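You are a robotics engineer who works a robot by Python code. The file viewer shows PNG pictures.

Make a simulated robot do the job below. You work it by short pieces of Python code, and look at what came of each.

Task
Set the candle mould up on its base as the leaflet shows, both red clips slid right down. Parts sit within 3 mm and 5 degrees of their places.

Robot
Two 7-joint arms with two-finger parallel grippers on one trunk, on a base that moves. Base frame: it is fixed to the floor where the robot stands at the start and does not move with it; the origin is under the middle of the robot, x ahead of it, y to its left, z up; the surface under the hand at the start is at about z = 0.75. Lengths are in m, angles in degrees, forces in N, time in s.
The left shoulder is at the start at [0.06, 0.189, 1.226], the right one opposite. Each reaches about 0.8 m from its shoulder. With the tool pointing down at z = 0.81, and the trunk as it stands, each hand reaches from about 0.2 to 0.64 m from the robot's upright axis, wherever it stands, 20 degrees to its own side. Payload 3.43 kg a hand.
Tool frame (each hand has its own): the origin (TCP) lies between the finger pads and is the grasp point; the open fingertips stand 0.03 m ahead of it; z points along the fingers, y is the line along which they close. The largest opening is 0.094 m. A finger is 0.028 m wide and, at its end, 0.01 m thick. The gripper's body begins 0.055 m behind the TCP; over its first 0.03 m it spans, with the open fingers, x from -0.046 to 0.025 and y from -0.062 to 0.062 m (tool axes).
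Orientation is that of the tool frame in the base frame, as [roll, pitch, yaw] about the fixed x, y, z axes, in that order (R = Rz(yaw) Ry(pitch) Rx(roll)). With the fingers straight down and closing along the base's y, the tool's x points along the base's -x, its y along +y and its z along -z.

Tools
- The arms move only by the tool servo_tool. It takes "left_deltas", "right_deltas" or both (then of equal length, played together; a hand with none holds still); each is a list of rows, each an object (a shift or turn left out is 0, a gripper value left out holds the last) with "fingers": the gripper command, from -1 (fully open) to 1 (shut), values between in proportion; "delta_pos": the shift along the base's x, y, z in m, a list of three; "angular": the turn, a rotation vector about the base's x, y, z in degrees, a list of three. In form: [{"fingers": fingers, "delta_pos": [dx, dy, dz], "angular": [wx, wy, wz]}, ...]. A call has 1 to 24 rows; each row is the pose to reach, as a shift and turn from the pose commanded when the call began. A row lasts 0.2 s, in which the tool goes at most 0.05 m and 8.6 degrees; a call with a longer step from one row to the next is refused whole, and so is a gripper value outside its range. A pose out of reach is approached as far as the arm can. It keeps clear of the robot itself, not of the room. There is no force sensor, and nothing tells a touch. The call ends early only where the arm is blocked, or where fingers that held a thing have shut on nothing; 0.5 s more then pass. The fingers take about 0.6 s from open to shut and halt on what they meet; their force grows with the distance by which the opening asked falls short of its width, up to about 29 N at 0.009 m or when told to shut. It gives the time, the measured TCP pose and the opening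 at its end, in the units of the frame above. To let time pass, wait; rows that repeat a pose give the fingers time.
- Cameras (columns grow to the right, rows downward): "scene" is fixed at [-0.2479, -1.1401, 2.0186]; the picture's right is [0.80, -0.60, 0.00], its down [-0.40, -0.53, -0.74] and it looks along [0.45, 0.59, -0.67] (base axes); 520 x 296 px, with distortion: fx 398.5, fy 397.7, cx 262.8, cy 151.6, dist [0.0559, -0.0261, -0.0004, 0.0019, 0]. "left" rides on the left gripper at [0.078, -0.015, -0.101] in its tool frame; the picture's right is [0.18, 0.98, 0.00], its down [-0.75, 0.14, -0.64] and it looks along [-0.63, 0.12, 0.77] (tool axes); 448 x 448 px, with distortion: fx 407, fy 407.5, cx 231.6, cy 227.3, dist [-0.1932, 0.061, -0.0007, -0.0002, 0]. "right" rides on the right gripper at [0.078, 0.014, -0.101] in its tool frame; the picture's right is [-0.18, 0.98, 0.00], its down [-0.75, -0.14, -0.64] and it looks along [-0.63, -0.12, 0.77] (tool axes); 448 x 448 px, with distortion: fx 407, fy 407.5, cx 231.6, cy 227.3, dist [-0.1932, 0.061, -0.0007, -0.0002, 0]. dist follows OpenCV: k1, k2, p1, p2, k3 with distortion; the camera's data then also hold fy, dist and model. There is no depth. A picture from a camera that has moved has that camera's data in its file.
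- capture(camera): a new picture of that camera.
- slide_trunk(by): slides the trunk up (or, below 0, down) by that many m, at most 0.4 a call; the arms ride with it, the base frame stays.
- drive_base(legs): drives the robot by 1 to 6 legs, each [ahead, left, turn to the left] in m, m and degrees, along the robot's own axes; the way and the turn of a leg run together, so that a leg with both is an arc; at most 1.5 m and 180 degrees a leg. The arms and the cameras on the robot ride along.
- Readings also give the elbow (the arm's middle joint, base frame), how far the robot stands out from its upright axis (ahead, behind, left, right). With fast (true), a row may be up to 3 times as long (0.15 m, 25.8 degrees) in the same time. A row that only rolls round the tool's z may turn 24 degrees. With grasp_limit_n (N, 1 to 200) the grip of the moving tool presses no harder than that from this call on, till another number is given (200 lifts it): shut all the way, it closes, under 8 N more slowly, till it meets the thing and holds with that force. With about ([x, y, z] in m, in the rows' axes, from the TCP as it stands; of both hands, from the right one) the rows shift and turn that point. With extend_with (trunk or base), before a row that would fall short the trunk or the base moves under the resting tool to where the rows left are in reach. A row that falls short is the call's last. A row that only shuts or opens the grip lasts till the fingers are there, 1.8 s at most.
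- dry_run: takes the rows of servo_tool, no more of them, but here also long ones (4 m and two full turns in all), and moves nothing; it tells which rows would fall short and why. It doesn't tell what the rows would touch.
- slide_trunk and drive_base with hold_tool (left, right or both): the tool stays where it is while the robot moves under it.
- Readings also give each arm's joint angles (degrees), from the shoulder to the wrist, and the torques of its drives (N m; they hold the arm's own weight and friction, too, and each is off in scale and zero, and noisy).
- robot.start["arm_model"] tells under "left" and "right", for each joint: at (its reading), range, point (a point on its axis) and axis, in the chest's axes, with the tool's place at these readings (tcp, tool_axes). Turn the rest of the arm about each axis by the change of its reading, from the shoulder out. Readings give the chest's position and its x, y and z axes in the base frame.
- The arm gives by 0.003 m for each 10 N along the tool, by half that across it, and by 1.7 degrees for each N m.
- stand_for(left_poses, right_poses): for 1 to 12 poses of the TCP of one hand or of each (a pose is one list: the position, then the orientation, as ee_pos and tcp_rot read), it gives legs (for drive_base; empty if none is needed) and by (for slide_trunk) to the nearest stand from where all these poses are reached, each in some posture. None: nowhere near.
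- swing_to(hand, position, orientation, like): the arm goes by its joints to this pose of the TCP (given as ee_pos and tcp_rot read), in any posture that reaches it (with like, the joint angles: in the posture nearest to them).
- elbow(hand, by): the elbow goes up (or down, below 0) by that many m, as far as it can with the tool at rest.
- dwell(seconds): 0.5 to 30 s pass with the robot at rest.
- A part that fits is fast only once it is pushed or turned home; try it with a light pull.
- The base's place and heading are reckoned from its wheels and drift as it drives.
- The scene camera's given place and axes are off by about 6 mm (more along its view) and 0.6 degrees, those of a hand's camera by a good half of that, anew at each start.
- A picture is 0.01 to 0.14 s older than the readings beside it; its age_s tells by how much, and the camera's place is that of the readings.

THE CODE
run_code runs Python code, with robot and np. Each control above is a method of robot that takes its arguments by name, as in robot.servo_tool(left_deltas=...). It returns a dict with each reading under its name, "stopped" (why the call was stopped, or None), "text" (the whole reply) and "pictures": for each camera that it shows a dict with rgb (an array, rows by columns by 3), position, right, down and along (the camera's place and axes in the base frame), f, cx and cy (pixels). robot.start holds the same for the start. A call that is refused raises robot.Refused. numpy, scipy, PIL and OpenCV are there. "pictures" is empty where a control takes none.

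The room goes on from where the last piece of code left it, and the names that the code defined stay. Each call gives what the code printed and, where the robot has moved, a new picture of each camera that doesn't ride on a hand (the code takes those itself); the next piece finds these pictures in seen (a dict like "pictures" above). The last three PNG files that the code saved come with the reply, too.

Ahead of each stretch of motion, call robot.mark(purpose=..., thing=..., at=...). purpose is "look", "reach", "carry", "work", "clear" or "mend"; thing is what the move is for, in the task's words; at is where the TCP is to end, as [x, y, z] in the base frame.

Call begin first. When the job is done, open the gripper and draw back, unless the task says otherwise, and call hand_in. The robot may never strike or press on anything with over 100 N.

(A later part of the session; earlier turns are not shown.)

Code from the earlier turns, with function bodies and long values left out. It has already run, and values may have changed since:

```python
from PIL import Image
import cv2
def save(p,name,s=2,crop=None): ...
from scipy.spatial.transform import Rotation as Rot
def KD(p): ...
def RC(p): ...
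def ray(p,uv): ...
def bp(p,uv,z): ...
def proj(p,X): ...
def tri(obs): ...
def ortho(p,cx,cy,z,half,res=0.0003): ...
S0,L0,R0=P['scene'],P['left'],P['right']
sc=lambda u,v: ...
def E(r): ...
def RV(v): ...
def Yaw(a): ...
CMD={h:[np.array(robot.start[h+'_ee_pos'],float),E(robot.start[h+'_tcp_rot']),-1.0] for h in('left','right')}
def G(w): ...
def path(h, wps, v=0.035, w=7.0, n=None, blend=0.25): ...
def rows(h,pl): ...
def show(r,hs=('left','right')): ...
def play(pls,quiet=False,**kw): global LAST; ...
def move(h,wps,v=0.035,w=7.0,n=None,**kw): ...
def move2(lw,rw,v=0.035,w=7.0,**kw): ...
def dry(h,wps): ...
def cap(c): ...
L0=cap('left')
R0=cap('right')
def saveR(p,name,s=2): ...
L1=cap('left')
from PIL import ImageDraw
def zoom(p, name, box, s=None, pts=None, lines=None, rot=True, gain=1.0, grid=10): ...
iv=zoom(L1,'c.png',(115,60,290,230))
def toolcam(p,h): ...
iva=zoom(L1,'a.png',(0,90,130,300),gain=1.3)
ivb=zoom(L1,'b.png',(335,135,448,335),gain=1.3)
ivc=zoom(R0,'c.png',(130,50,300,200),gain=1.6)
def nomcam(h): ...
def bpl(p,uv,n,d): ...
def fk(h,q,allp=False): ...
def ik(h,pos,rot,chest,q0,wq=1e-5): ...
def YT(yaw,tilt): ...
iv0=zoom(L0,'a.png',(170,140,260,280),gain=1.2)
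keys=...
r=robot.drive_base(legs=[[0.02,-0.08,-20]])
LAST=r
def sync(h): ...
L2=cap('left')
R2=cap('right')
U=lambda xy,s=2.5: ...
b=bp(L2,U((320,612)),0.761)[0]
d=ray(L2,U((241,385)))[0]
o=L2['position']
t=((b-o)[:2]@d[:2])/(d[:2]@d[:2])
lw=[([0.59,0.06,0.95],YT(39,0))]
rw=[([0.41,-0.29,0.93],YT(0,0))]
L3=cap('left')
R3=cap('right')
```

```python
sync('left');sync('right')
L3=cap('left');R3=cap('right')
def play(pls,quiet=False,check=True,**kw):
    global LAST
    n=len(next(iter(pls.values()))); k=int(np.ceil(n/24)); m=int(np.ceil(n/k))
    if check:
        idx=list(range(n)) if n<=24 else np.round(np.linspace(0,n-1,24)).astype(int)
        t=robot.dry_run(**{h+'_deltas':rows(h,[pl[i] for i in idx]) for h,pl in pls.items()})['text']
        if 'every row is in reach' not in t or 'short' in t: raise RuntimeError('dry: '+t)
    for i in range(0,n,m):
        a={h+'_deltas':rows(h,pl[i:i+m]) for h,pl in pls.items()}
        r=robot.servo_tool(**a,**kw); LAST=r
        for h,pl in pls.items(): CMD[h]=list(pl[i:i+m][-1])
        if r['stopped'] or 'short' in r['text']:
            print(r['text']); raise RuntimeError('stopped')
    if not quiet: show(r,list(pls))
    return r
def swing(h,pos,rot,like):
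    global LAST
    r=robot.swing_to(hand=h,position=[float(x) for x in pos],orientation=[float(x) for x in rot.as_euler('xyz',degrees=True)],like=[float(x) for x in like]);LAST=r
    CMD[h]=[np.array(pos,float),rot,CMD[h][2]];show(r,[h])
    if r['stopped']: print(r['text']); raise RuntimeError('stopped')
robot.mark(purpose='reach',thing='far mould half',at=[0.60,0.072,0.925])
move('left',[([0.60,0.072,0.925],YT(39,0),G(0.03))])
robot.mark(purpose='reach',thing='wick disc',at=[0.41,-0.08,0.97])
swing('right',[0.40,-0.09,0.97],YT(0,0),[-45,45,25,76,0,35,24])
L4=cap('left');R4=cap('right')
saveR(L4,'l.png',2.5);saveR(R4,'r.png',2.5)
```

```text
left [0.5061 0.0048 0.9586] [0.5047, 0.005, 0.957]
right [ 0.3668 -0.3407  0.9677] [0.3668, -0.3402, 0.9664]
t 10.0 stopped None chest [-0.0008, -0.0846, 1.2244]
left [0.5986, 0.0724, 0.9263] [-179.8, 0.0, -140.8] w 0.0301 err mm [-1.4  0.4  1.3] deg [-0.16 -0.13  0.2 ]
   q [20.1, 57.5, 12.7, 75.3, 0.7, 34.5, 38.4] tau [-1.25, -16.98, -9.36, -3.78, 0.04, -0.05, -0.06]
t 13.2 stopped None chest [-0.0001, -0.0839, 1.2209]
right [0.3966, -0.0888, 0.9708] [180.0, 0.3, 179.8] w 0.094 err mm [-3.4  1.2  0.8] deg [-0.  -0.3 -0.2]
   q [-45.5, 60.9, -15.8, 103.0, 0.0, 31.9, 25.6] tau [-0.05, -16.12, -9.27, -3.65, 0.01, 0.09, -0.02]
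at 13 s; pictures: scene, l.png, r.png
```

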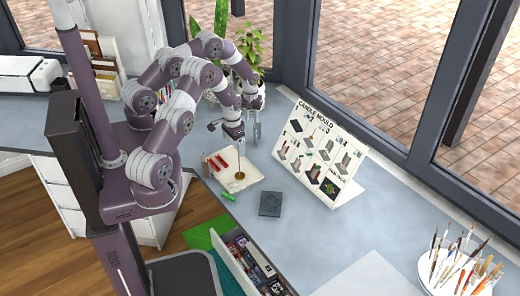

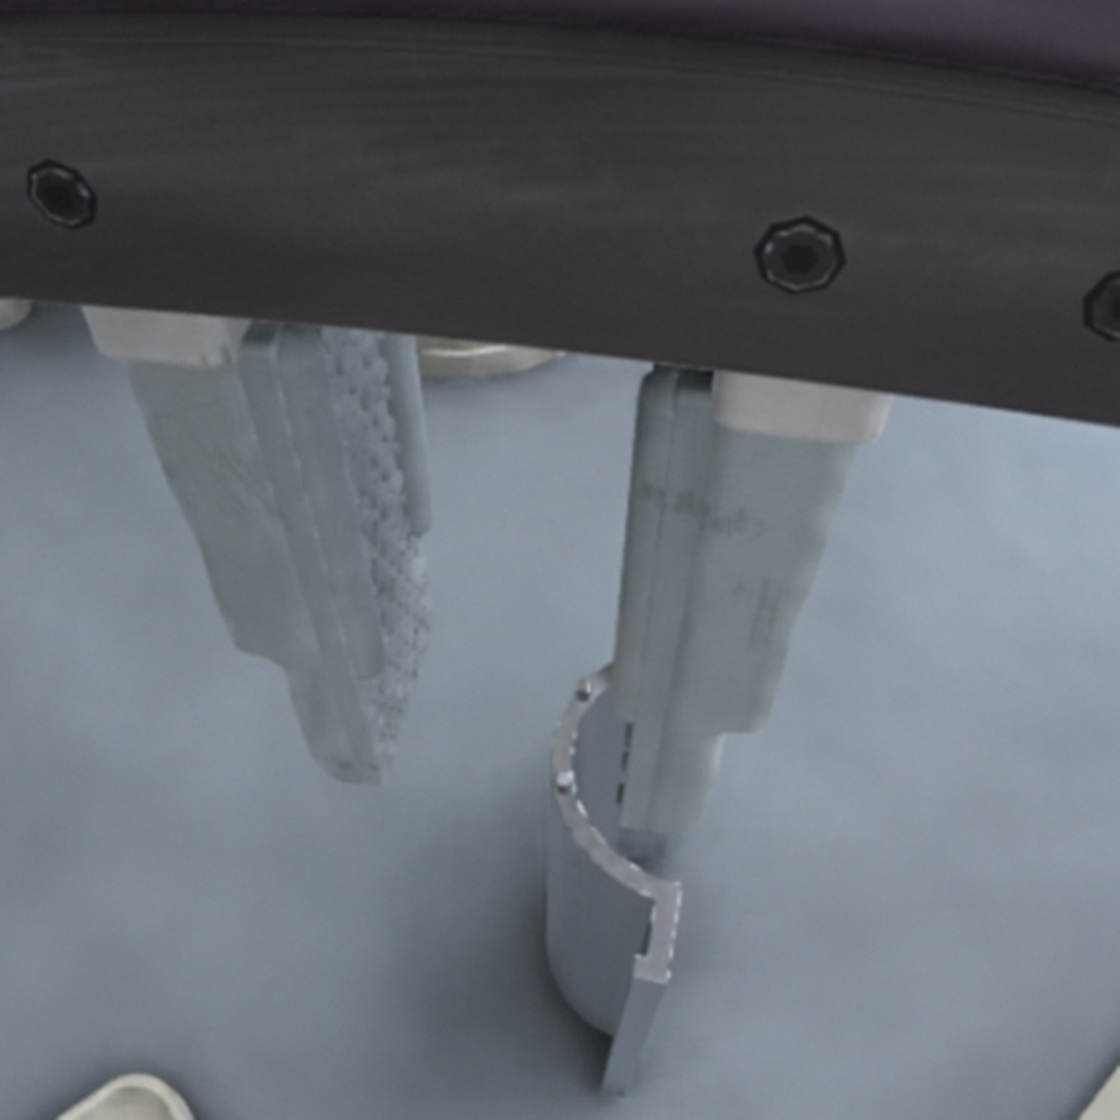

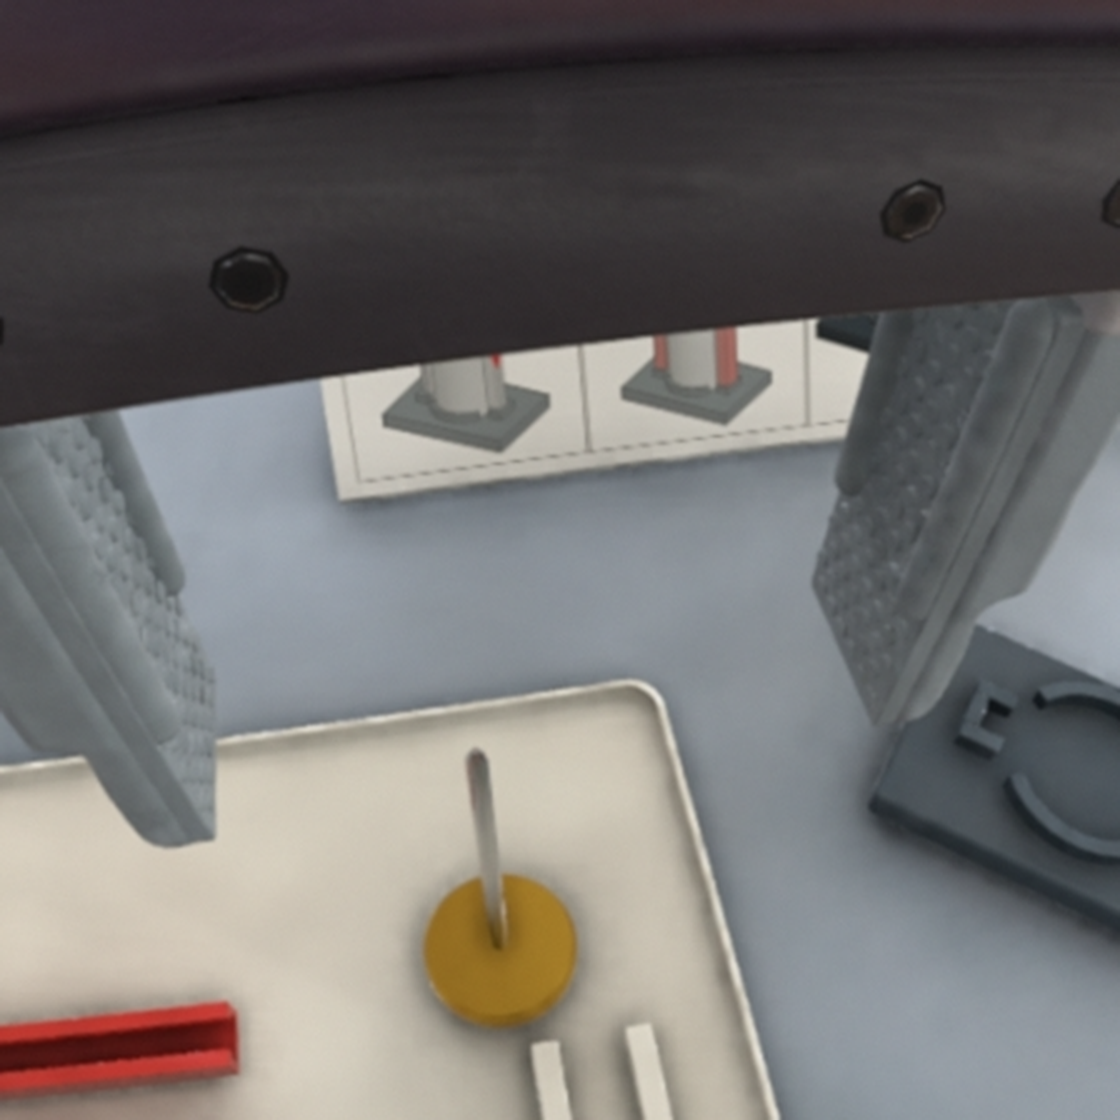

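```python
from scipy.ndimage import map_coordinates, gaussian_filter
PV={};PR={}
def par(n,v,s):
    v=np.atleast_1d(np.array(v,float));PV[n]=v.copy();PR[n]=(v.copy(),np.broadcast_to(np.array(s,float),v.shape).copy())
def rod(v): return cv2.Rodrigues(np.radians(np.array(v,float)))[0]
def Rz(a): return rod([0,0,a])
# all parameters in mm and degrees
for h in('left','right'): par('cam_'+h,np.zeros(6),[3.5]*3+[.45]*3)
par('pre',[0,0,0],[4,4,.3]);par('table',[750],[10]);par('tray',[2],[1])
par('fing',[14,30,1.0,10,17,4],[.15,.5,.7,1,2,3])
par('bolt',[25,20,-70,0],[1,10,10,.3])
par('dbase',[65.5,44.5,12,29,33,32,4,43.5,6.3,4,35],[2,2,3,1,1,5,2,2,1,1,2])
par('dhalf',[25,28,3,42,4,5.5,103,0.0,11.5],[1,1,.5,2,1,1,6,.3,1])
par('ddisc',[23,8,2,132],[2,2,.5,6])
par('dclip',[9.7,12,2.5,5.0,95,2.5],[1,2,.5,1,2,.5])
par('dgreen',[36,9,7,14,4,3.2],[2,1,2,3,1,.5])
par('base',[440,-288,47],[20,20,5]);par('disc',[425,-78,0],[20,20,.01]);par('far',[635,66,38.6],[20,20,5]);par('near',[321,21,77],[20,20,5])
par('clip1',[367,50,89.5],[20,20,3]);par('clip2',[410,49,89.5],[20,20,3]);par('green',[320,-147,-70],[20,20,5])
def rect(x0,x1,y0,y1): return np.array([[x0,y0],[x1,y0],[x1,y1],[x0,y1]],float)
def arc(r,a0,a1,n): a=np.radians(np.linspace(a0,a1,n));return r*np.c_[np.cos(a),np.sin(a)]
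def circ(r,n=36): return arc(r,0,360,n+1)[:-1]
def m_base(V):
    L,W,H,ri,ro,a0,h,px,py,t,x0=V['dbase']
    A=np.r_[arc(ro,a0,180-a0,14),arc(ri,180-a0,a0,14)]
    Uu=np.array([[x0,-py-t],[px+t,-py-t],[px+t,py+t],[x0,py+t],[x0,py],[px,py],[px,-py],[x0,-py]])
    return [(rect(-L,L,-W,W),-H,0),(A,0,h),(-A,0,h),(Uu,0,h),(-Uu,0,h)]
def m_half(V):
    ri,ro,ft,fx,bw,bh,H,g,pg=V['dhalf'];ao=np.degrees(np.arcsin(ft/ro));ai=np.degrees(np.arcsin(g/ri))
    F=np.array([[fx,g],[fx,bh],[fx-bw,bh],[fx-bw,ft]])
    Pn=np.r_[F,arc(ro,ao,180-ao,25),F[::-1]*[-1,1],arc(ri,180-ai,ai,25)]
    y=np.sqrt(((ri+ro)/2)**2-pg**2)
    return [(Pn,0,H),(rect(pg-1.3,pg+1.3,y-1.3,y+1.3),H,H+3),(rect(-pg-1.3,-pg+1.3,y-1.3,y+1.3),H,H+3)]
def m_disc(V):
    R,t,r,H=V['ddisc'];return [(circ(R),0,t),(circ(r,24),t,H)]
def m_clip(V):  # z along the length (centred), y from the back (0) to the lips
    w,d,t,s,L,lt=V['dclip']
    F=np.array([[w,0],[w,d],[s,d],[s,d-lt],[w-t,d-lt],[w-t,t]])
    return [(np.r_[F,F[::-1]*[-1,1]],-L/2,L/2)]
def m_green(V): # z=0 top face
    L,W,T,H,f,r=V['dgreen'];return [(rect(-L,L,-W,W),-T,0),(rect(L-f,L,-W,W),-H,-T),(rect(-L,-L+f,-W,W),-H,-T),(circ(r,18),0,0.01)]
def m_fing(V,w):
    a,z,d,t,t2,z2=V['fing'];o=[]
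    for s in(1,-1):
        o+=[(rect(-a,a,w/2+d,w/2+d+t)*s,z2,z),(rect(-a,a,w/2-.5,w/2+d+t2)*s,-55,z2)]
    return o
def flat(n,z): return lambda V,p:(Rz(V[n][2]),np.r_[V[n][:2],z(V)])
zt=lambda V:V['table'][0]; zy=lambda V:V['table'][0]+V['tray'][0]; zb=lambda V:V['table'][0]+V['dbase'][2]
CL=np.array([[0,0,1.],[1,0,0],[0,1,0]])
def lying(n): return lambda V,p:(Rz(V[n][2])@CL,np.r_[V[n][:2],zy(V)])
OBJ={'base':(m_base,flat('base',zb)),'disc':(m_disc,flat('disc',zy)),'far':(m_half,flat('far',zt)),'near':(m_half,flat('near',zt)),
 'clip1':(m_clip,lying('clip1')),'clip2':(m_clip,lying('clip2')),'green':(m_green,flat('green',lambda V:zt(V)+V['dgreen'][3]))}
NC={h:nomcam(h) for h in('left','right')}
VW={}
def reg(n,p,objs,pre=False):
    h=p['cam'];q=NC[h];Uu,_,Vt=np.linalg.svd(RC(p).T@RC(q));Rm=Rot.from_matrix(Uu@Vt)
    t=p['position']-Rm.apply(q['position']);t2,R2_,w=p[h+'_pose']
    p['t0']=(t+t2)*500;p['R0']=Rot.concatenate([Rm,R2_]).mean().as_matrix();p['w']=w*1000
    p['n']=n;p['objs']=list(objs);p['pre']=pre;p['pts']=[];p['edges']={};par('v_'+n,np.zeros(6),[.9]*3+[.13]*3);VW[n]=p
    p['sm']=gaussian_filter(p['rgb'].astype(float),(.5,.5,0));return p
def toolpose(V,p):
    d=V['v_'+p['n']];R=rod(d[3:])@p['R0'];t=p['t0']+d[:3]
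    if p['pre']:
        a=V['pre'];R=Rz(a[2])@R;t=Rz(a[2])@t+np.r_[a[:2],0]
    return R,t
def campose(V,p):
    R,t=toolpose(V,p);c=V['cam_'+p['cam']];q=NC[p['cam']]
    return R@rod(c[3:])@RC(q).T,t+R@(q['position']*1000+c[:3])
def pj(C,X):
    Y=(np.array(X,float).reshape(-1,3)-C[1])@C[0];x=Y[:,0]/Y[:,2];y=Y[:,1]/Y[:,2];r=x*x+y*y;k=1-.1932*r+.061*r*r
    return np.c_[407*(x*k+2*-.0007*x*y-.0002*(r+2*x*x))+231.6,407.5*(y*k-.0007*(r+2*y*y)+2*-.0002*x*y)+227.3]
def cal(p):
    R,t=campose(PV,p);q=dict(p);q['position']=t/1000;q['right'],q['down'],q['along']=R.T;return q
def getobj(V,p,o):
    if o=='fing': return m_fing(V,p['w']),toolpose(V,p)
    return OBJ[o][0](V),OBJ[o][1](V,p)
def verts(pr,T): return np.concatenate([np.c_[np.r_[Q,Q],np.repeat([a,b],len(Q))] for Q,a,b in pr])@T[0].T+T[1]
def inpoly(Q,X):
    A=Q[None];B=np.roll(Q,-1,0)[None];x=X[:,None,0];y=X[:,None,1]
    with np.errstate(all='ignore'):
        c=((A[...,1]>y)!=(B[...,1]>y))&(x<(B[...,0]-A[...,0])*(y-A[...,1])/(B[...,1]-A[...,1])+A[...,0])
    return c.sum(1)%2==1
def occl(c,X,pr,T,eps=.4):
    c=(c-T[1])@T[0];X=(X-T[1])@T[0];D=X-c;tm=1-eps/np.linalg.norm(D,axis=1);o=np.zeros(len(X),bool)
    with np.errstate(all='ignore'):
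        for Q,a,b in pr:
            for z in(a,b):
                t=(z-c[2])/D[:,2];o|=(t>0)&(t<tm)&inpoly(Q,c[:2]+D[:,:2]*t[:,None])
            e=np.roll(Q,-1,0)-Q;w=Q-c[:2];den=D[:,None,0]*e[None,:,1]-D[:,None,1]*e[None,:,0]
            t=(w[:,0]*e[:,1]-w[:,1]*e[:,0])[None]/den;s=(w[None,:,0]*D[:,None,1]-w[None,:,1]*D[:,None,0])/den;z=c[2]+t*D[:,None,2]
            o|=((t>0)&(t<tm[:,None])&(s>=0)&(s<=1)&(z>a)&(z<b)).any(1)
    return o
def samples(p,o,step=2.0):
    C=campose(PV,p);pr,T=getobj(PV,p,o);W=verts(pr,T);uv=pj(C,W);c=(C[1]-T[1])@T[0];Es=[];k=0
    for ip,(Q,a,b) in enumerate(pr):
        n=len(Q);e=np.roll(Q,-1,0)-Q;e/=np.linalg.norm(e,axis=1)[:,None]+1e-9;fr=(e[:,1]*(c[0]-Q[:,0])-e[:,0]*(c[1]-Q[:,1]))>0
        for i in range(n):
            j=(i+1)%n;Es+=[(k+i,k+j,ip,0),(k+n+i,k+n+j,ip,1)]
            if e[i]@e[i-1]<.85 or fr[i]!=fr[i-1]:Es.append((k+i,k+n+i,ip,2))
        k+=2*n
    S=[]
    for i,j,ip,ty in Es:
        l=np.linalg.norm(uv[i]-uv[j]);m=int(min(400,round(l/step)))
        if l>.7: m=max(m,1)
        S+=[(i,j,(s+.5)/m,ip,ty) for s in range(m)]
    S=np.array(S);I=S[:,0].astype(int);J=S[:,1].astype(int);t=S[:,2:3];X=W[I]*(1-t)+W[J]*t;u=pj(C,X)
    d=pj(C,X+(W[J]-W[I])*.01)-u;d/=np.linalg.norm(d,axis=1)[:,None]+1e-12
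    lim=(276+u[:,0]*.116) if p['cam']=='left' else (331-u[:,0]*.122)
    ok=(u[:,0]>3)&(u[:,0]<444)&(u[:,1]>3)&(u[:,1]<lim-3)&((X-C[1])@C[0][:,2]>10)
    for o2 in p['objs']+['fing']:
        pr2,T2=getobj(PV,p,o2)
        if o2=='fing' and o!='fing': pr2=[(Q+np.sign(Q-Q.mean(0))*1.0,a,b+1.) for Q,a,b in pr2]
        if ok.any(): ok[ok]&=~occl(C[1],X[ok],pr2,T2)
    for M in p.get('mask',[]): ok&=~inpoly(np.array(M,float),u)
    return dict(I=I[ok],J=J[ok],t=t[ok],u=u[ok],nrm=np.c_[-d[:,1],d[:,0]][ok],ip=S[ok,3],ty=S[ok,4])
def detect(p,objs=None,rng=2.5,thr=3.0):
    for o in (objs or p.get('use',p['objs'])):
        s=samples(p,o,2.5)
        if len(s['u'])==0: p['edges'].pop(o,None);continue
        ts=np.arange(-rng-.75,rng+.76,.25);Q=s['u'][:,None]+s['nrm'][:,None]*ts[None,:,None];tg=np.c_[s['nrm'][:,1],-s['nrm'][:,0]][:,None]
        pf=sum(np.stack([map_coordinates(p['sm'][...,c],[(Q+tg*a)[...,1],(Q+tg*a)[...,0]],order=3,mode='nearest') for c in range(3)],-1) for a in(-1,0,1))/3
        g=np.linalg.norm(pf[:,4:]-pf[:,:-4],axis=2)/np.sqrt(3);tt=ts[2:-2]
        pk=(g[:,1:-1]>=g[:,:-2])&(g[:,1:-1]>g[:,2:])&(g[:,1:-1]>thr)
        sc_=np.where(pk,g[:,1:-1]**.5*np.exp(-.5*(tt[1:-1]/(rng*.6))**2),0);k=sc_.argmax(1)+1;ok=sc_.max(1)>0;r=np.arange(len(k))
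        off=tt[k]+.25*.5*(g[r,k-1]-g[r,k+1])/(g[r,k-1]-2*g[r,k]+g[r,k+1]-1e-9)
        # leave out samples with another near-parallel model edge close by
        dd=s['u'][None]-s['u'][:,None];dn=np.abs((dd*s['nrm'][:,None]).sum(2));dt=np.abs((dd*tg).sum(2))
        amb=((dn>.6)&(dn<2.3)&(dt<1.5)&(np.abs(s['nrm']@s['nrm'].T)>.8)).any(1);ok&=~amb
        mf=OBJ[o][0] if o!='fing' else None
        if mf is m_half: ok&=(s['ip']==0)
        if mf is m_green: ok&=~((s['ip']>0)&(s['ip']<3)&(s['ty']==1))
        if mf is m_disc: ok&=~((s['ip']==1)&(s['ty']<2))
        s['m']=s['u']+s['nrm']*off[:,None];s['sg']=np.where(s['ty']==0,1.6,1.0)*np.clip(8/g[r,k],.7,2)
        p['edges'][o]={a:b[ok] for a,b in s.items()}
class Tr(dict):
    def __getitem__(s,k): s.used.add(k);return dict.__getitem__(s,k)
def resid(V,p):
    C=campose(V,p);out=[np.zeros(0)]
    for o,f,uv,sg in p['pts']:
        T=toolpose(V,p) if o=='fing' else (np.eye(3),np.zeros(3)) if o is None else OBJ[o][1](V,p)
        out.append((pj(C,T[0]@np.array(f(V),float)+T[1])[0]-uv)/sg)
    for o,s in p['edges'].items():
        W=verts(*getobj(V,p,o));u=pj(C,W[s['I']]*(1-s['t'])+W[s['J']]*s['t']);out.append(((u-s['m'])*s['nrm']).sum(1)/s['sg'])
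    return np.concatenate(out)
SD={}
def solve(names,free=None,it=5,c=1.0):
    ps=[VW[n] for n in names];use=[]
    for p in ps:
        V=Tr(PV);V.used=set();resid(V,p);use.append([k for k in V.used if free is None or k in free or (k.startswith('v_') and 'v_' in free)])
    ks=sorted(set(sum(use,[])));off=dict(zip(ks,np.cumsum([0]+[len(PV[k]) for k in ks])));N=sum(len(PV[k]) for k in ks)
    for _ in range(it):
        H=np.diag(np.concatenate([1/PR[k][1]**2 for k in ks]));g=np.concatenate([(PV[k]-PR[k][0])/PR[k][1]**2 for k in ks])
        for p,us in zip(ps,use):
            r=resid(PV,p);J=np.zeros((len(r),N))
            for k in us:
                for i in range(len(PV[k])):
                    PV[k][i]+=1e-3;J[:,off[k]+i]=(resid(PV,p)-r)/1e-3;PV[k][i]-=1e-3
            w=1/(1+(r/c)**2);w[:2*len(p['pts'])]=1/np.maximum(1,np.abs(r[:2*len(p['pts'])])/2);H+=J.T@(J*w[:,None]);g+=J.T@(w*r)
        dx=-np.linalg.solve(H,g)
        for k in ks:PV[k]+=dx[off[k]:off[k]+len(PV[k])]
    sd=np.sqrt(np.diag(np.linalg.inv(H)))
    for k in ks:SD[k]=sd[off[k]:off[k]+len(PV[k])]
    return ks
def report(ks,names=()):
    for k in ks:print(k,np.round(PV[k],2),'+-',np.round(SD.get(k,0),2))
    for n in names:
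        p=VW[n];r=resid(PV,p);m=2*len(p['pts']);print(n,'pts',np.round(r[:m],1),'edges',len(r)-m,np.round(np.median(np.abs(r[m:])),2) if len(r)>m else '')
def ov(p,name,box=(0,0,448,336),objs=None,gain=1.2,s=None,step=None):
    u0,v0,u1,v1=box
    if s is None:s=max(3,int(1100/max(u1-u0,v1-v0)))
    inv=zoom(p,name,box,s,gain=gain,grid=20 if s<6 else 10);im=Image.open(name);d=ImageDraw.Draw(im);W,H=im.size
    cols=[(0,255,0),(0,255,255),(255,0,255),(255,255,0),(0,128,255)]
    for i,o in enumerate(p['objs']+['fing'] if objs is None else objs):
        for u,v in samples(p,o,step or 6/s)['u']:
            x,y=W-(u-u0+.5)*s,H-(v-v0+.5)*s;d.rectangle([x-.5,y-.5,x+.5,y+.5],fill=cols[i%5])
    im.save(name);return inv
ALL=list(OBJ)
for n,p,pre in(('L0',L0,1),('R0',R0,1),('L1',L1,1),('L2',L2,0),('L3',L3,0),('R3',R3,0),('L4',L4,0),('R4',R4,0)):reg(n,p,ALL,pre)
def pt(p,o,f,uv,sg=1.0): p['pts'].append((o,f,np.array(uv,float).ravel(),sg))
def tip(p,sx,sy,uv,sg=.7): pt(p,'fing',lambda V:[sx*V['fing'][0],sy*(p['w']/2+V['fing'][2]),V['fing'][1]],uv,sg)
def bolt(p,sy,uv): pt(p,'fing',lambda V:[V['bolt'][0],sy*V['bolt'][1]+V['bolt'][3],V['bolt'][2]],uv,1)
def bc(p,sx,sy,uv,o='base',sg=1.5): pt(p,o,lambda V:[sx*V['dbase'][0],sy*V['dbase'][1],0],uv,sg)
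def hc(p,o,sx,bead,top,uv,sg=1.5): pt(p,o,lambda V:[sx*V['dhalf'][3],bead*V['dhalf'][5],top*V['dhalf'][6]],uv,sg)
def hi(p,o,sx,uv,sg=1.5): pt(p,o,lambda V:[sx*V['dhalf'][0],0,V['dhalf'][6]],uv,sg)
def wk(p,top,uv,o='disc',sg=1.0): pt(p,o,lambda V:[0,0,V['ddisc'][3]-V['ddisc'][2] if top else V['ddisc'][1]],uv,sg)
def cc(p,o,sx,sz,uv,lip=1,sg=1.5): pt(p,o,lambda V:[sx*V['dclip'][0],lip*V['dclip'][1],sz*V['dclip'][4]/2],uv,sg)
def gc(p,sx,sy,uv,o='green',sg=1.5): pt(p,o,lambda V:[sx*V['dgreen'][0],sy*V['dgreen'][1],0],uv,sg)
tip(L1,1,1,ivb((342,922)));tip(L1,-1,1,ivb((472,620)),1.5);tip(L1,1,-1,iva((132,980)));tip(L1,-1,-1,iva((132,630)),2)
tip(L4,1,1,U((385,783)));tip(L4,1,-1,U((622,826)))
tip(R4,1,1,U((215,838)));tip(R4,-1,1,U((215,668)),2.5);tip(R4,1,-1,U((876,724)));tip(R4,-1,-1,U((811,584)),1.5)
bolt(L1,1,U((61,194)));bolt(L1,-1,U((799,255)));bolt(R4,1,U((249,280)));bolt(R4,-1,U((914,210)))
for s,xy in zip(((1,-1),(-1,-1),(-1,1),(1,1)),[(342,64),(968,395),(725,822),(62,420)]):bc(R0,*s,ivc(xy))
bc(R3,1,-1,U((270,799)));bc(R3,-1,-1,U((602,956)));bc(R3,1,1,U((95,995)));bc(R4,1,1,U((871,797)));bc(L2,1,1,U((653,513)));bc(L2,1,-1,U((751,381)))
wk(L2,0,U((320,612)));wk(L2,1,U((242,391)));wk(R4,0,U((499,943)));wk(R4,1,U((477,758)));wk(R0,0,(835/2-.5,183/2-.5))
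hc(L1,'near',1,0,1,iv((218,338)));hc(L1,'near',1,1,1,iv((198,378)));hc(L1,'near',-1,0,1,iv((972,625)));hc(L1,'near',-1,1,1,iv((950,672)));hc(L1,'near',1,1,0,iv((245,700)),3);hc(L1,'near',-1,1,0,iv((795,908)),3);hc(L2,'near',-1,0,1,U((37,840)))
hc(L0,'far',-1,0,1,iv0((515,480)));hc(L0,'far',1,0,1,iv0((222,88)));hc(L0,'far',-1,1,0,iv0((428,862)),2)
hc(L3,'far',-1,0,1,U((634,528)));hc(L3,'far',-1,1,0,U((600,717)));hc(L4,'far',-1,0,1,U((669,981)));hc(L4,'far',-1,1,1,U((635,978)));hc(L4,'far',-1,1,0,U((603,1092)));hi(L4,'far',-1,U((681,884)))
for o,L in(('clip2',[(170,55),(758,148),(745,257),(142,158)]),('clip1',[(102,288),(724,395),(710,513),(72,403)])):
    for s,xy in zip(((-1,1),(-1,-1),(1,-1),(1,1)),L):cc(L1,o,*s,iv(xy))
cc(R4,'clip2',-1,-1,U((231,1002)));cc(R4,'clip2',1,-1,U((234,1062)));cc(L2,'clip1',-1,-1,U((95,758)))
for s,xy in zip(((-1,1),(-1,-1),(1,1),(1,-1),(0,0)),[(461,889),(489,941),(648,795),(675,835),(569,861)]):gc(L2,*s,U(xy))
N0=list(VW);ks=solve(N0,it=8);report(ks,N0)
ov(L4,'a.png');ov(R4,'b.png');ov(L2,'c.png')
```

```text
base [ 435.21 -291.02   46.99] +- [1.63 1.08 0.43]
bolt [ 24.91  21.84 -65.01   0.26] +- [0.67 0.33 0.82 0.22]
cam_left [-5.52 -1.97  5.73 -0.18  0.01  0.05] +- [0.59 0.44 0.86 0.15 0.21 0.15]
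cam_right [ 0.57 -0.49  0.7  -0.22 -0.06  0.09] +- [0.67 0.5  0.88 0.15 0.24 0.17]
clip1 [367.57  48.04  89.23] +- [1.52 1.39 0.83]
clip2 [409.61  47.38  89.24] +- [1.65 1.34 0.89]
dbase [65.45 44.36 10.68 29.   33.   32.    4.   43.5   6.3   4.   35.  ] +- [0.59 0.55 2.15 1.   1.   5.   2.   2.   1.   1.   2.  ]
dclip [ 9.33 11.87  2.5   5.   92.45  2.5 ] +- [0.4  1.74 0.5  1.   0.97 0.5 ]
ddisc [ 23.     9.95   2.02 129.47] +- [2.   1.71 0.5  1.88]
dgreen [34.27  8.85  7.   13.51  4.    3.2 ] +- [0.68 0.53 2.   2.95 1.   0.5 ]
dhalf [24.45 28.    3.   41.61  4.    5.55 98.35  0.   11.5 ] +- [0.68 1.   0.5  0.46 1.   0.47 1.65 0.3  1.  ]
disc [423.48 -80.83   0.  ] +- [1.48 0.8  0.01]
far [633.91  63.4   38.5 ] +- [1.38 1.17 1.24]
fing [13.95 29.87  1.32 10.   17.    4.  ] +- [0.12 0.49 0.22 1.   2.   3.  ]
green [ 314.4  -155.27  -70.86] +- [1.48 1.01 0.99]
near [321.83  20.4   76.96] +- [1.21 1.15 0.68]
pre [-0.2  -1.53  0.09] +- [1.14 1.77 0.19]
table [752.93] +- [2.29]
tray [2.39] +- [0.95]
v_L0 [ 0.18  0.04  0.13 -0.   -0.02  0.01] +- [0.85 0.83 0.86 0.13 0.12 0.13]
v_L1 [-0.22  0.26  0.09  0.01  0.03  0.01] +- [0.81 0.82 0.86 0.13 0.12 0.13]
v_L2 [-0.45  0.25 -0.29 -0.01  0.03  0.02] +- [0.77 0.74 0.81 0.12 0.12 0.12]
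v_L3 [-0.04  0.15  0.02  0.   -0.    0.01] +- [0.79 0.75 0.84 0.13 0.13 0.13]
v_L4 [-0.13 -0.19 -0.1  -0.    0.01 -0.  ] +- [0.79 0.74 0.88 0.13 0.13 0.13]
v_R0 [ 0.04 -0.38 -0.24 -0.06  0.    0.01] +- [0.82 0.82 0.85 0.12 0.12 0.12]
v_R3 [-0.19  0.04 -0.11  0.    0.02 -0.  ] +- [0.81 0.81 0.85 0.13 0.12 0.13]
v_R4 [ 0.85 -0.14  0.47 -0.02 -0.05 -0.01] +- [0.74 0.74 0.84 0.12 0.12 0.13]
L0 pts [ 0.1  0.5  0.1 -0.1 -0.4  0. ] edges 0 
R0 pts [ 0.1 -0.   0.2  0.3 -0.1  0.1  0.4 -0.  -0.8 -0.3] edges 0 
L1 pts [ 0.2  0.5 -0.7  0.5 -0.4 -0.2 -0.2  0.1 -0.2 -0.   0.1 -0.3  0.   0.2  0.3 -0.2  0.4  0.2 -0.3  0.  -0.   0.4 -0.8 -0.8  0.1 -0.2 -0.1 -0.3 -0.
  0.1  0.2  0.2  0.1 -0.1 -0.3 -0.1 -0.  -0.2  0.4  0.2] edges 0 
L2 pts [ 0.1 -0.4 -0.2  0.3 -0.1 -0.3  0.3 -0.3 -0.  -0.1 -0.2  0.4 -0.1 -0.3  0.5  0.5  0.2  0.9 -0.2 -0.3 -0.3 -0.7] edges 0 
L3 pts [ 0.3  0.  -0.1  0. ] edges 0 
R3 pts [-0.1 -0.1 -0.  -0.3  0.1  0.1] edges 0 
L4 pts [ 0.6 -0.5 -0.2  0.7  0.1 -0.3 -0.1  0.5  0.1 -0.1 -0.1 -0.4] edges 0 
R4 pts [-0.4 -0.1 -0.1 -0.8  1.1 -0.8 -0.   0.8  0.1  0.6 -0.4 -0.2 -0.4  0.3  0.1  0.2  0.1  0.3 -0.2  0.4  0.1 -0.2] edges 0
at 13 s; pictures: a.png, b.png, c.png
```

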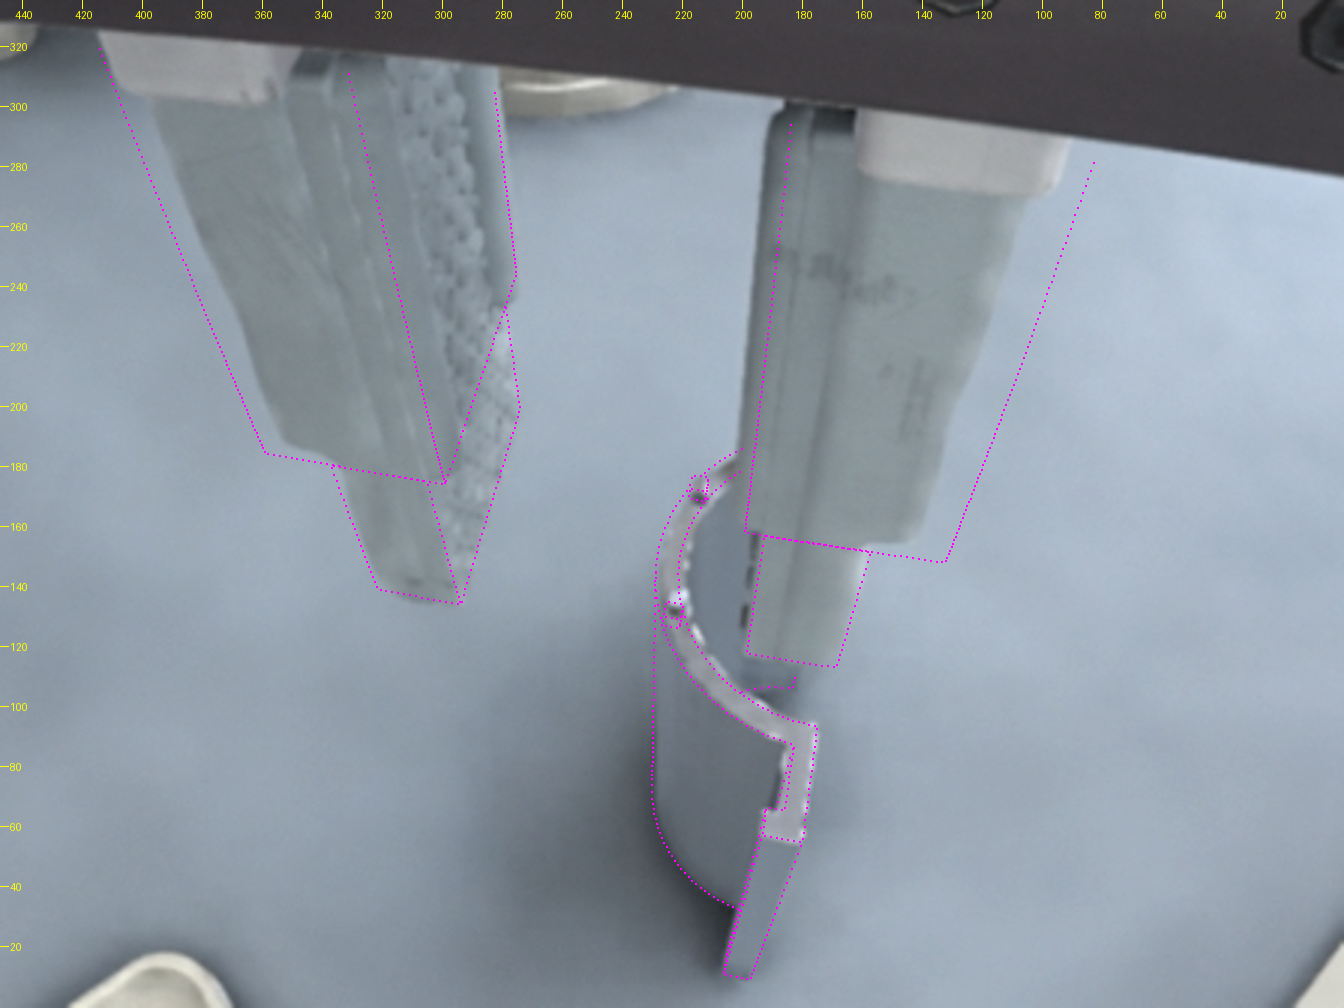

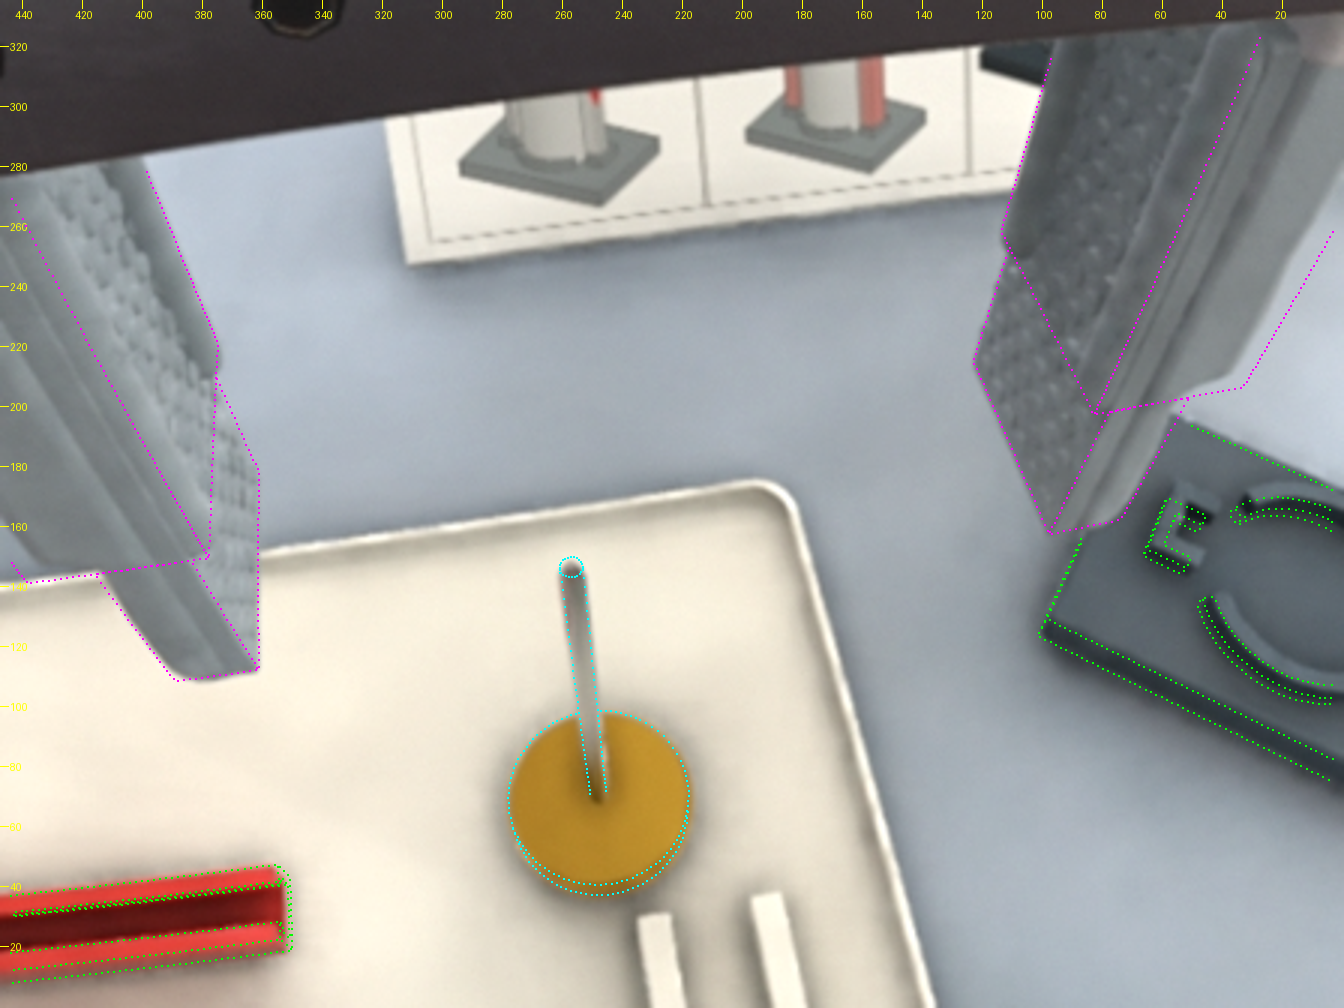

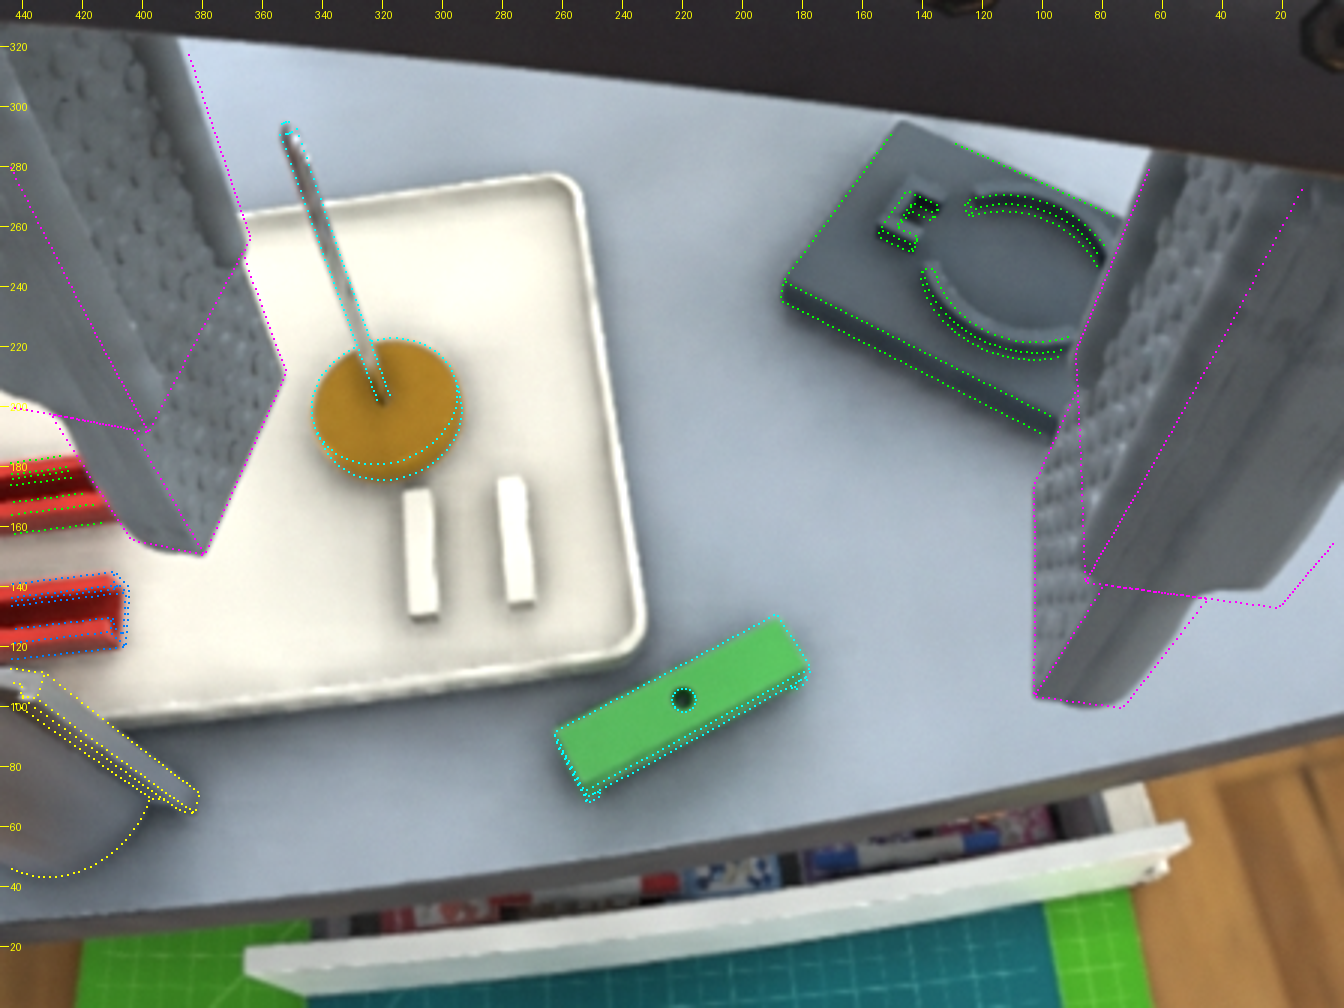

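```python
par('dbase',[65.3,44.3,11,28.7,32.7,32,8,43,6.3,4,34],[2,2,3,1,1,5,2,2,1,1,2])
PV['fing'][3:]=[9.3,15,4];PR['fing'][0][3:]=[9.3,15,4]
import time;t0=time.time()
for rng in(2.5,1.8,1.3):
    for n in N0:detect(VW[n],rng=rng)
    ks=solve(N0,it=3)
report(ks,N0);print(time.time()-t0)
ov(R3,'a.png',(200,0,415,135),gain=1.8);ov(L1,'b.png',(115,60,290,230));ov(L4,'c.png',(140,0,260,200))
```

```text
base [ 434.93 -290.26   47.2 ] +- [0.83 0.62 0.13]
bolt [ 25.21  21.64 -65.21   0.11] +- [0.51 0.25 0.75 0.16]
cam_left [-5.67 -1.97  5.73 -0.18  0.07  0.04] +- [0.42 0.24 0.81 0.07 0.1  0.11]
cam_right [ 0.35 -0.91  0.73 -0.39  0.    0.06] +- [0.47 0.33 0.82 0.09 0.12 0.12]
clip1 [367.17  49.29  88.91] +- [0.63 0.64 0.17]
clip2 [409.23  48.47  88.9 ] +- [0.65 0.63 0.14]
dbase [65.57 44.1  12.08 28.66 34.06 35.22  8.66 42.75  7.08  5.69 33.41] +- [0.19 0.14 0.34 0.1  0.11 0.27 0.11 0.15 0.09 0.11 0.16]
dclip [ 9.58 11.79  2.57  4.41 91.64  2.5 ] +- [0.05 0.18 0.4  0.07 0.34 0.5 ]
ddisc [ 23.06   9.03   2.36 130.09] +- [0.11 0.47 0.04 0.89]
dgreen [33.7   8.   11.37 16.48  4.14  2.81] +- [0.18 0.07 0.75 0.62 0.71 0.11]
dhalf [23.88 27.89  4.39 41.75  3.39  6.03 98.87  0.14 11.5 ] +- [0.11 0.12 0.12 0.15 0.14 0.13 0.48 0.1  1.  ]
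disc [422.63 -80.55  -0.  ] +- [0.65 0.49 0.01]
far [634.05  62.29  37.39] +- [0.89 0.74 0.18]
fing [13.94 29.91  1.3   9.3  15.    4.  ] +- [0.12 0.49 0.21 1.   2.   3.  ]
green [ 313.9  -154.19  -72.08] +- [0.65 0.52 0.21]
near [322.23  21.2   76.61] +- [0.65 0.59 0.17]
pre [ 0.31  0.11 -0.06] +- [0.79 1.03 0.1 ]
table [752.49] +- [1.26]
tray [3.22] +- [0.52]
v_L0 [ 0.27 -0.37  0.3  -0.01 -0.03 -0.03] +- [0.74 0.71 0.73 0.1  0.11 0.12]
v_L1 [-0.51  0.49 -0.28  0.07  0.03  0.06] +- [0.67 0.67 0.53 0.08 0.09 0.1 ]
v_L2 [-0.55  0.54 -0.27  0.07  0.01 -0.05] +- [0.58 0.56 0.5  0.08 0.09 0.1 ]
v_L3 [-0.17  0.16  0.56 -0.01 -0.03  0.  ] +- [0.59 0.55 0.61 0.1  0.1  0.11]
v_L4 [-0.32 -0.28 -0.16 -0.1  -0.02  0.05] +- [0.67 0.61 0.57 0.09 0.09 0.12]
v_R0 [ 0.26 -0.12  0.29 -0.11 -0.03 -0.05] +- [0.71 0.72 0.59 0.1  0.11 0.1 ]
v_R3 [ 0.1  -0.15  0.14  0.07  0.08  0.02] +- [0.64 0.66 0.57 0.1  0.11 0.1 ]
v_R4 [ 0.95 -0.24 -0.6   0.05 -0.1   0.02] +- [0.54 0.51 0.52 0.09 0.11 0.09]
L0 pts [ 0.1 -0.  -0.5 -0.1 -0.1 -0.5] edges 160 0.17
R0 pts [ 0.3 -0.  -0.2  0.6 -1.   0.4  0.1 -0.1 -2.1 -2. ] edges 529 0.21
L1 pts [ 0.2  0.6 -0.7  0.5 -0.4 -0.2 -0.2  0.1 -0.3 -0.   0.2 -0.3 -0.4  0.8  0.2  0.  -0.3  0.4 -0.8 -0.2 -0.1  0.4 -0.9 -0.9 -0.2  0.1  0.1 -0.2  0.2
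 -0.1  0.1  0.1 -0.1  0.   0.  -0.1  0.4 -0.5  0.3 -0. ] edges 655 0.12
L2 pts [ 0.2  0.1  0.2  0.8 -0.4 -1.2  0.6 -0.4  0.2 -0.1  0.7  0.  -0.2  0.2  1.3  2.  -0.   0.3  0.4 -0.   0.  -0.3] edges 779 0.17
L3 pts [-0.  -0.6  0.  -0.6] edges 164 0.2
R3 pts [ 0.4 -0.   0.  -0.2  0.3  0.1] edges 518 0.22
L4 pts [ 0.5 -0.5 -0.1  0.7  0.1 -0.9  0.6  0.2  0.7 -0.2 -0.8 -0. ] edges 197 0.21
R4 pts [-0.4 -0.4 -0.1 -0.9  0.8 -0.6 -0.1  0.9  0.2  0.3 -0.3  0.1 -1.1  0.9 -0.6 -0.7  0.2  0.2  0.7  0.2  1.2 -1. ] edges 564 0.2
6.6941978931427
at 13 s; pictures: a.png, b.png, c.png
```

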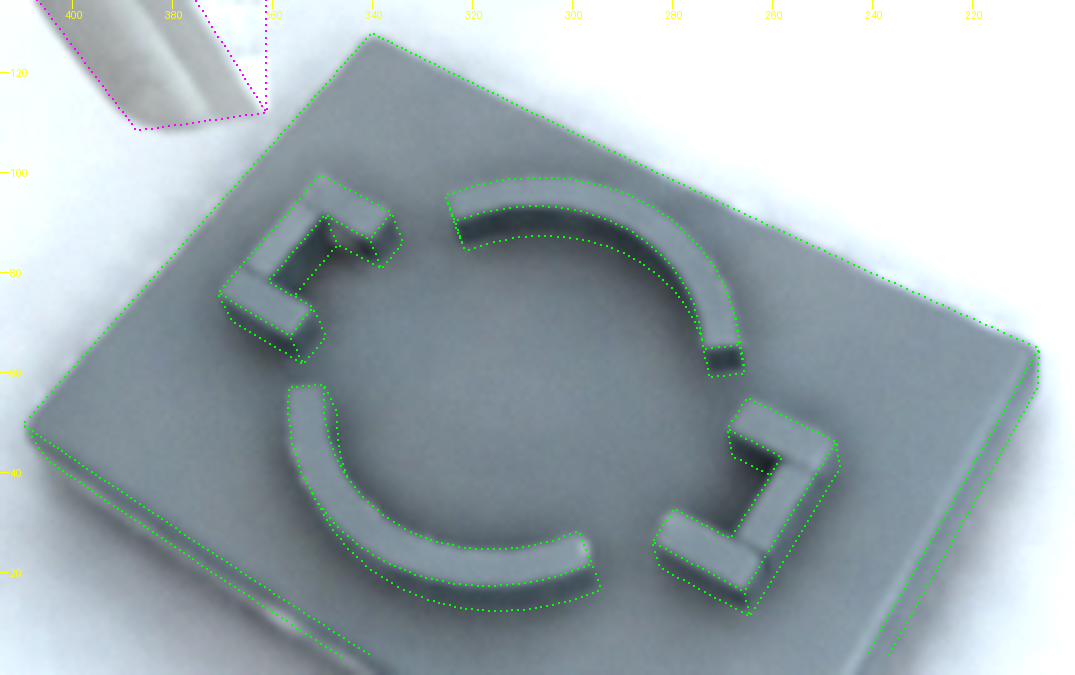

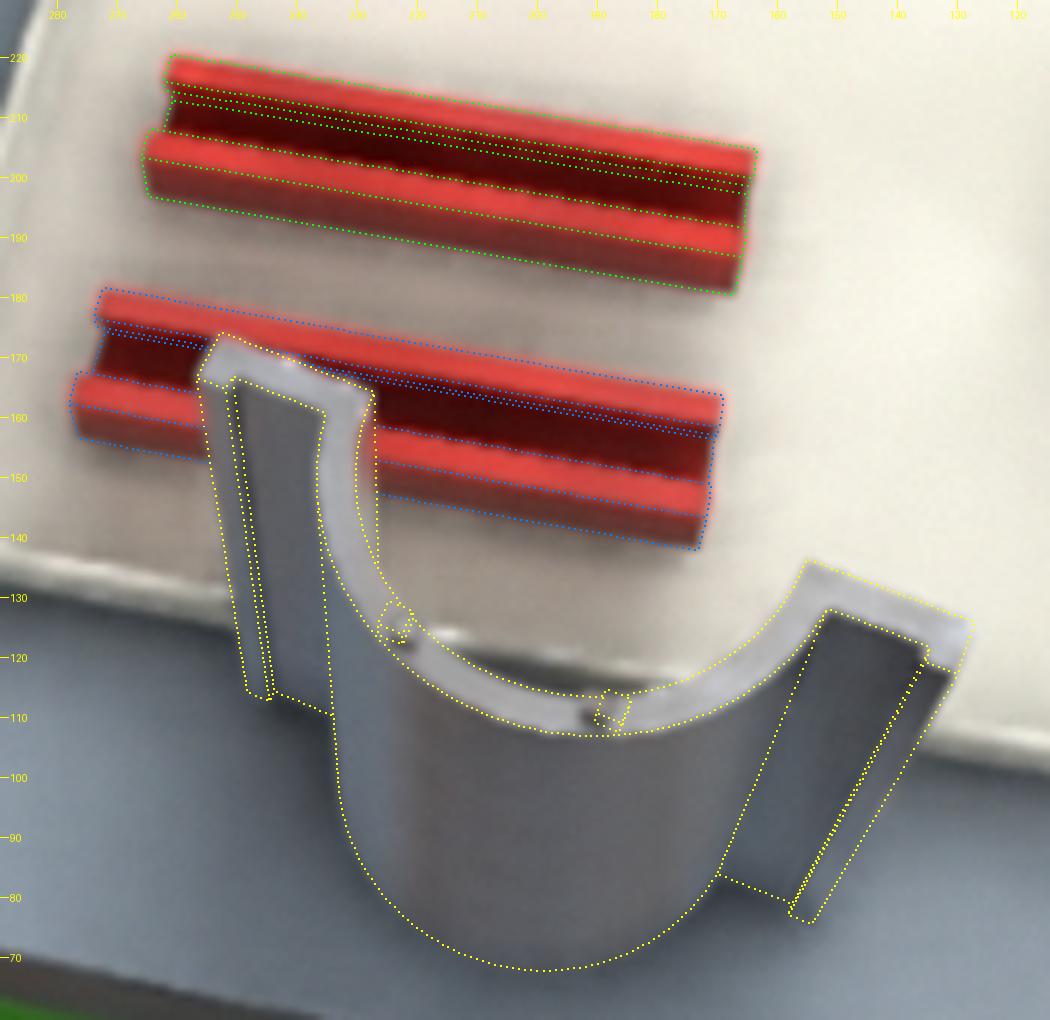

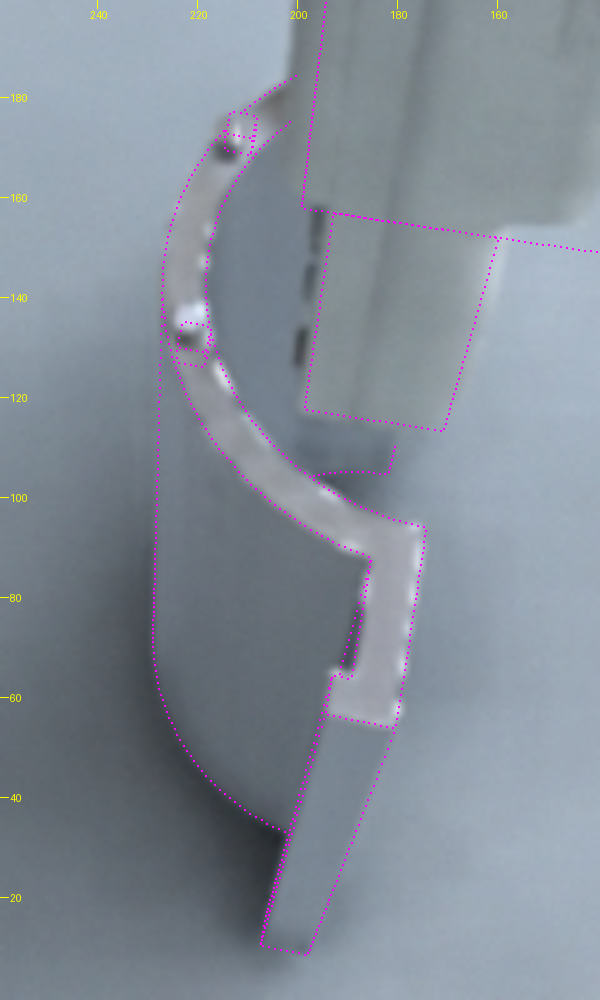

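```python
PV['dhalf'][8]=10.3;PR['dhalf'][0][8]=10.3
def anchor(p,rot=True):
    h=p['cam'];R,t=toolpose(PV,p);Rm=Rot.from_matrix(R)
    print('anchor',h,'true-cmd mm',np.round(t-CMD[h][0]*1000,2),'deg',np.round((Rm*CMD[h][1].inv()).as_rotvec(degrees=True),2))
    CMD[h]=[t/1000,Rm if rot else CMD[h][1],CMD[h][2]]
anchor(L4);anchor(R4)
def look(n,h,objs,use=None,free=(),rngs=(4,2.5,1.5)):
    p=reg(n,cap(h),objs)
    if use:p['use']=list(use)
    for rng in rngs:
        detect(p,rng=rng);ks=solve([n],free=['v_']+list(free),it=3)
    if rngs:report(ks,[n])
    R,t=toolpose(PV,p);print('true-cmd mm',np.round(t-CMD[h][0]*1000,2),'deg',np.round((Rot.from_matrix(R)*CMD[h][1].inv()).as_rotvec(degrees=True),2))
    return p
def intool(p,o,X=(0,0,0)):
    R,t=toolpose(PV,p);Ro,to=OBJ[o][1](PV,p);return R.T@Ro,R.T@(Ro@np.array(X,float)+to-t)
x,y=PV['disc'][:2]/1000
robot.mark(purpose='reach',thing='wick disc',at=[x,y,0.865])
move('right',[([x,y,0.925],YT(0,0),G(0.045)),([x,y,0.865],None,G(0.02))],v=0.025)
R5=look('R5','right',ALL)
print(intool(R5,'disc'))
ov(R5,'a.png')
```

```text
anchor left true-cmd mm [-0.89  0.06 -0.56] deg [-0.25 -0.28  0.13]
anchor right true-cmd mm [-2.14  0.3   1.39] deg [ 0.12 -0.36 -0.25]
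t 15.7 stopped None chest [-0.0, -0.0839, 1.2208]
right [0.4258, -0.0796, 0.8628] [-179.9, -0.6, -179.9] w 0.02 err mm [ 3.2  1.  -2.2] deg [-0.1  0.6  0.1]
   q [-44.9, 79.1, -13.2, 84.4, 0.4, 30.5, 24.4] tau [-0.15, -17.25, -9.56, -3.54, -0.02, 0.06, -0.01]
v_R5 [-0.1  -0.26 -0.19 -0.02 -0.07 -0.07] +- [0.18 0.04 0.2  0.03 0.11 0.03]
R5 pts [] edges 412 0.35
true-cmd mm [ 2.59 -0.1  -1.64] deg [-0.08  0.56  0.04]
(array([[-1.    , -0.0006,  0.0098],
       [-0.0006,  1.    , -0.0013],
       [-0.0098, -0.0013, -1.    ]]), array([  1.5283,   0.2463, 107.6705]))
at 16 s; pictures: scene, a.png
```

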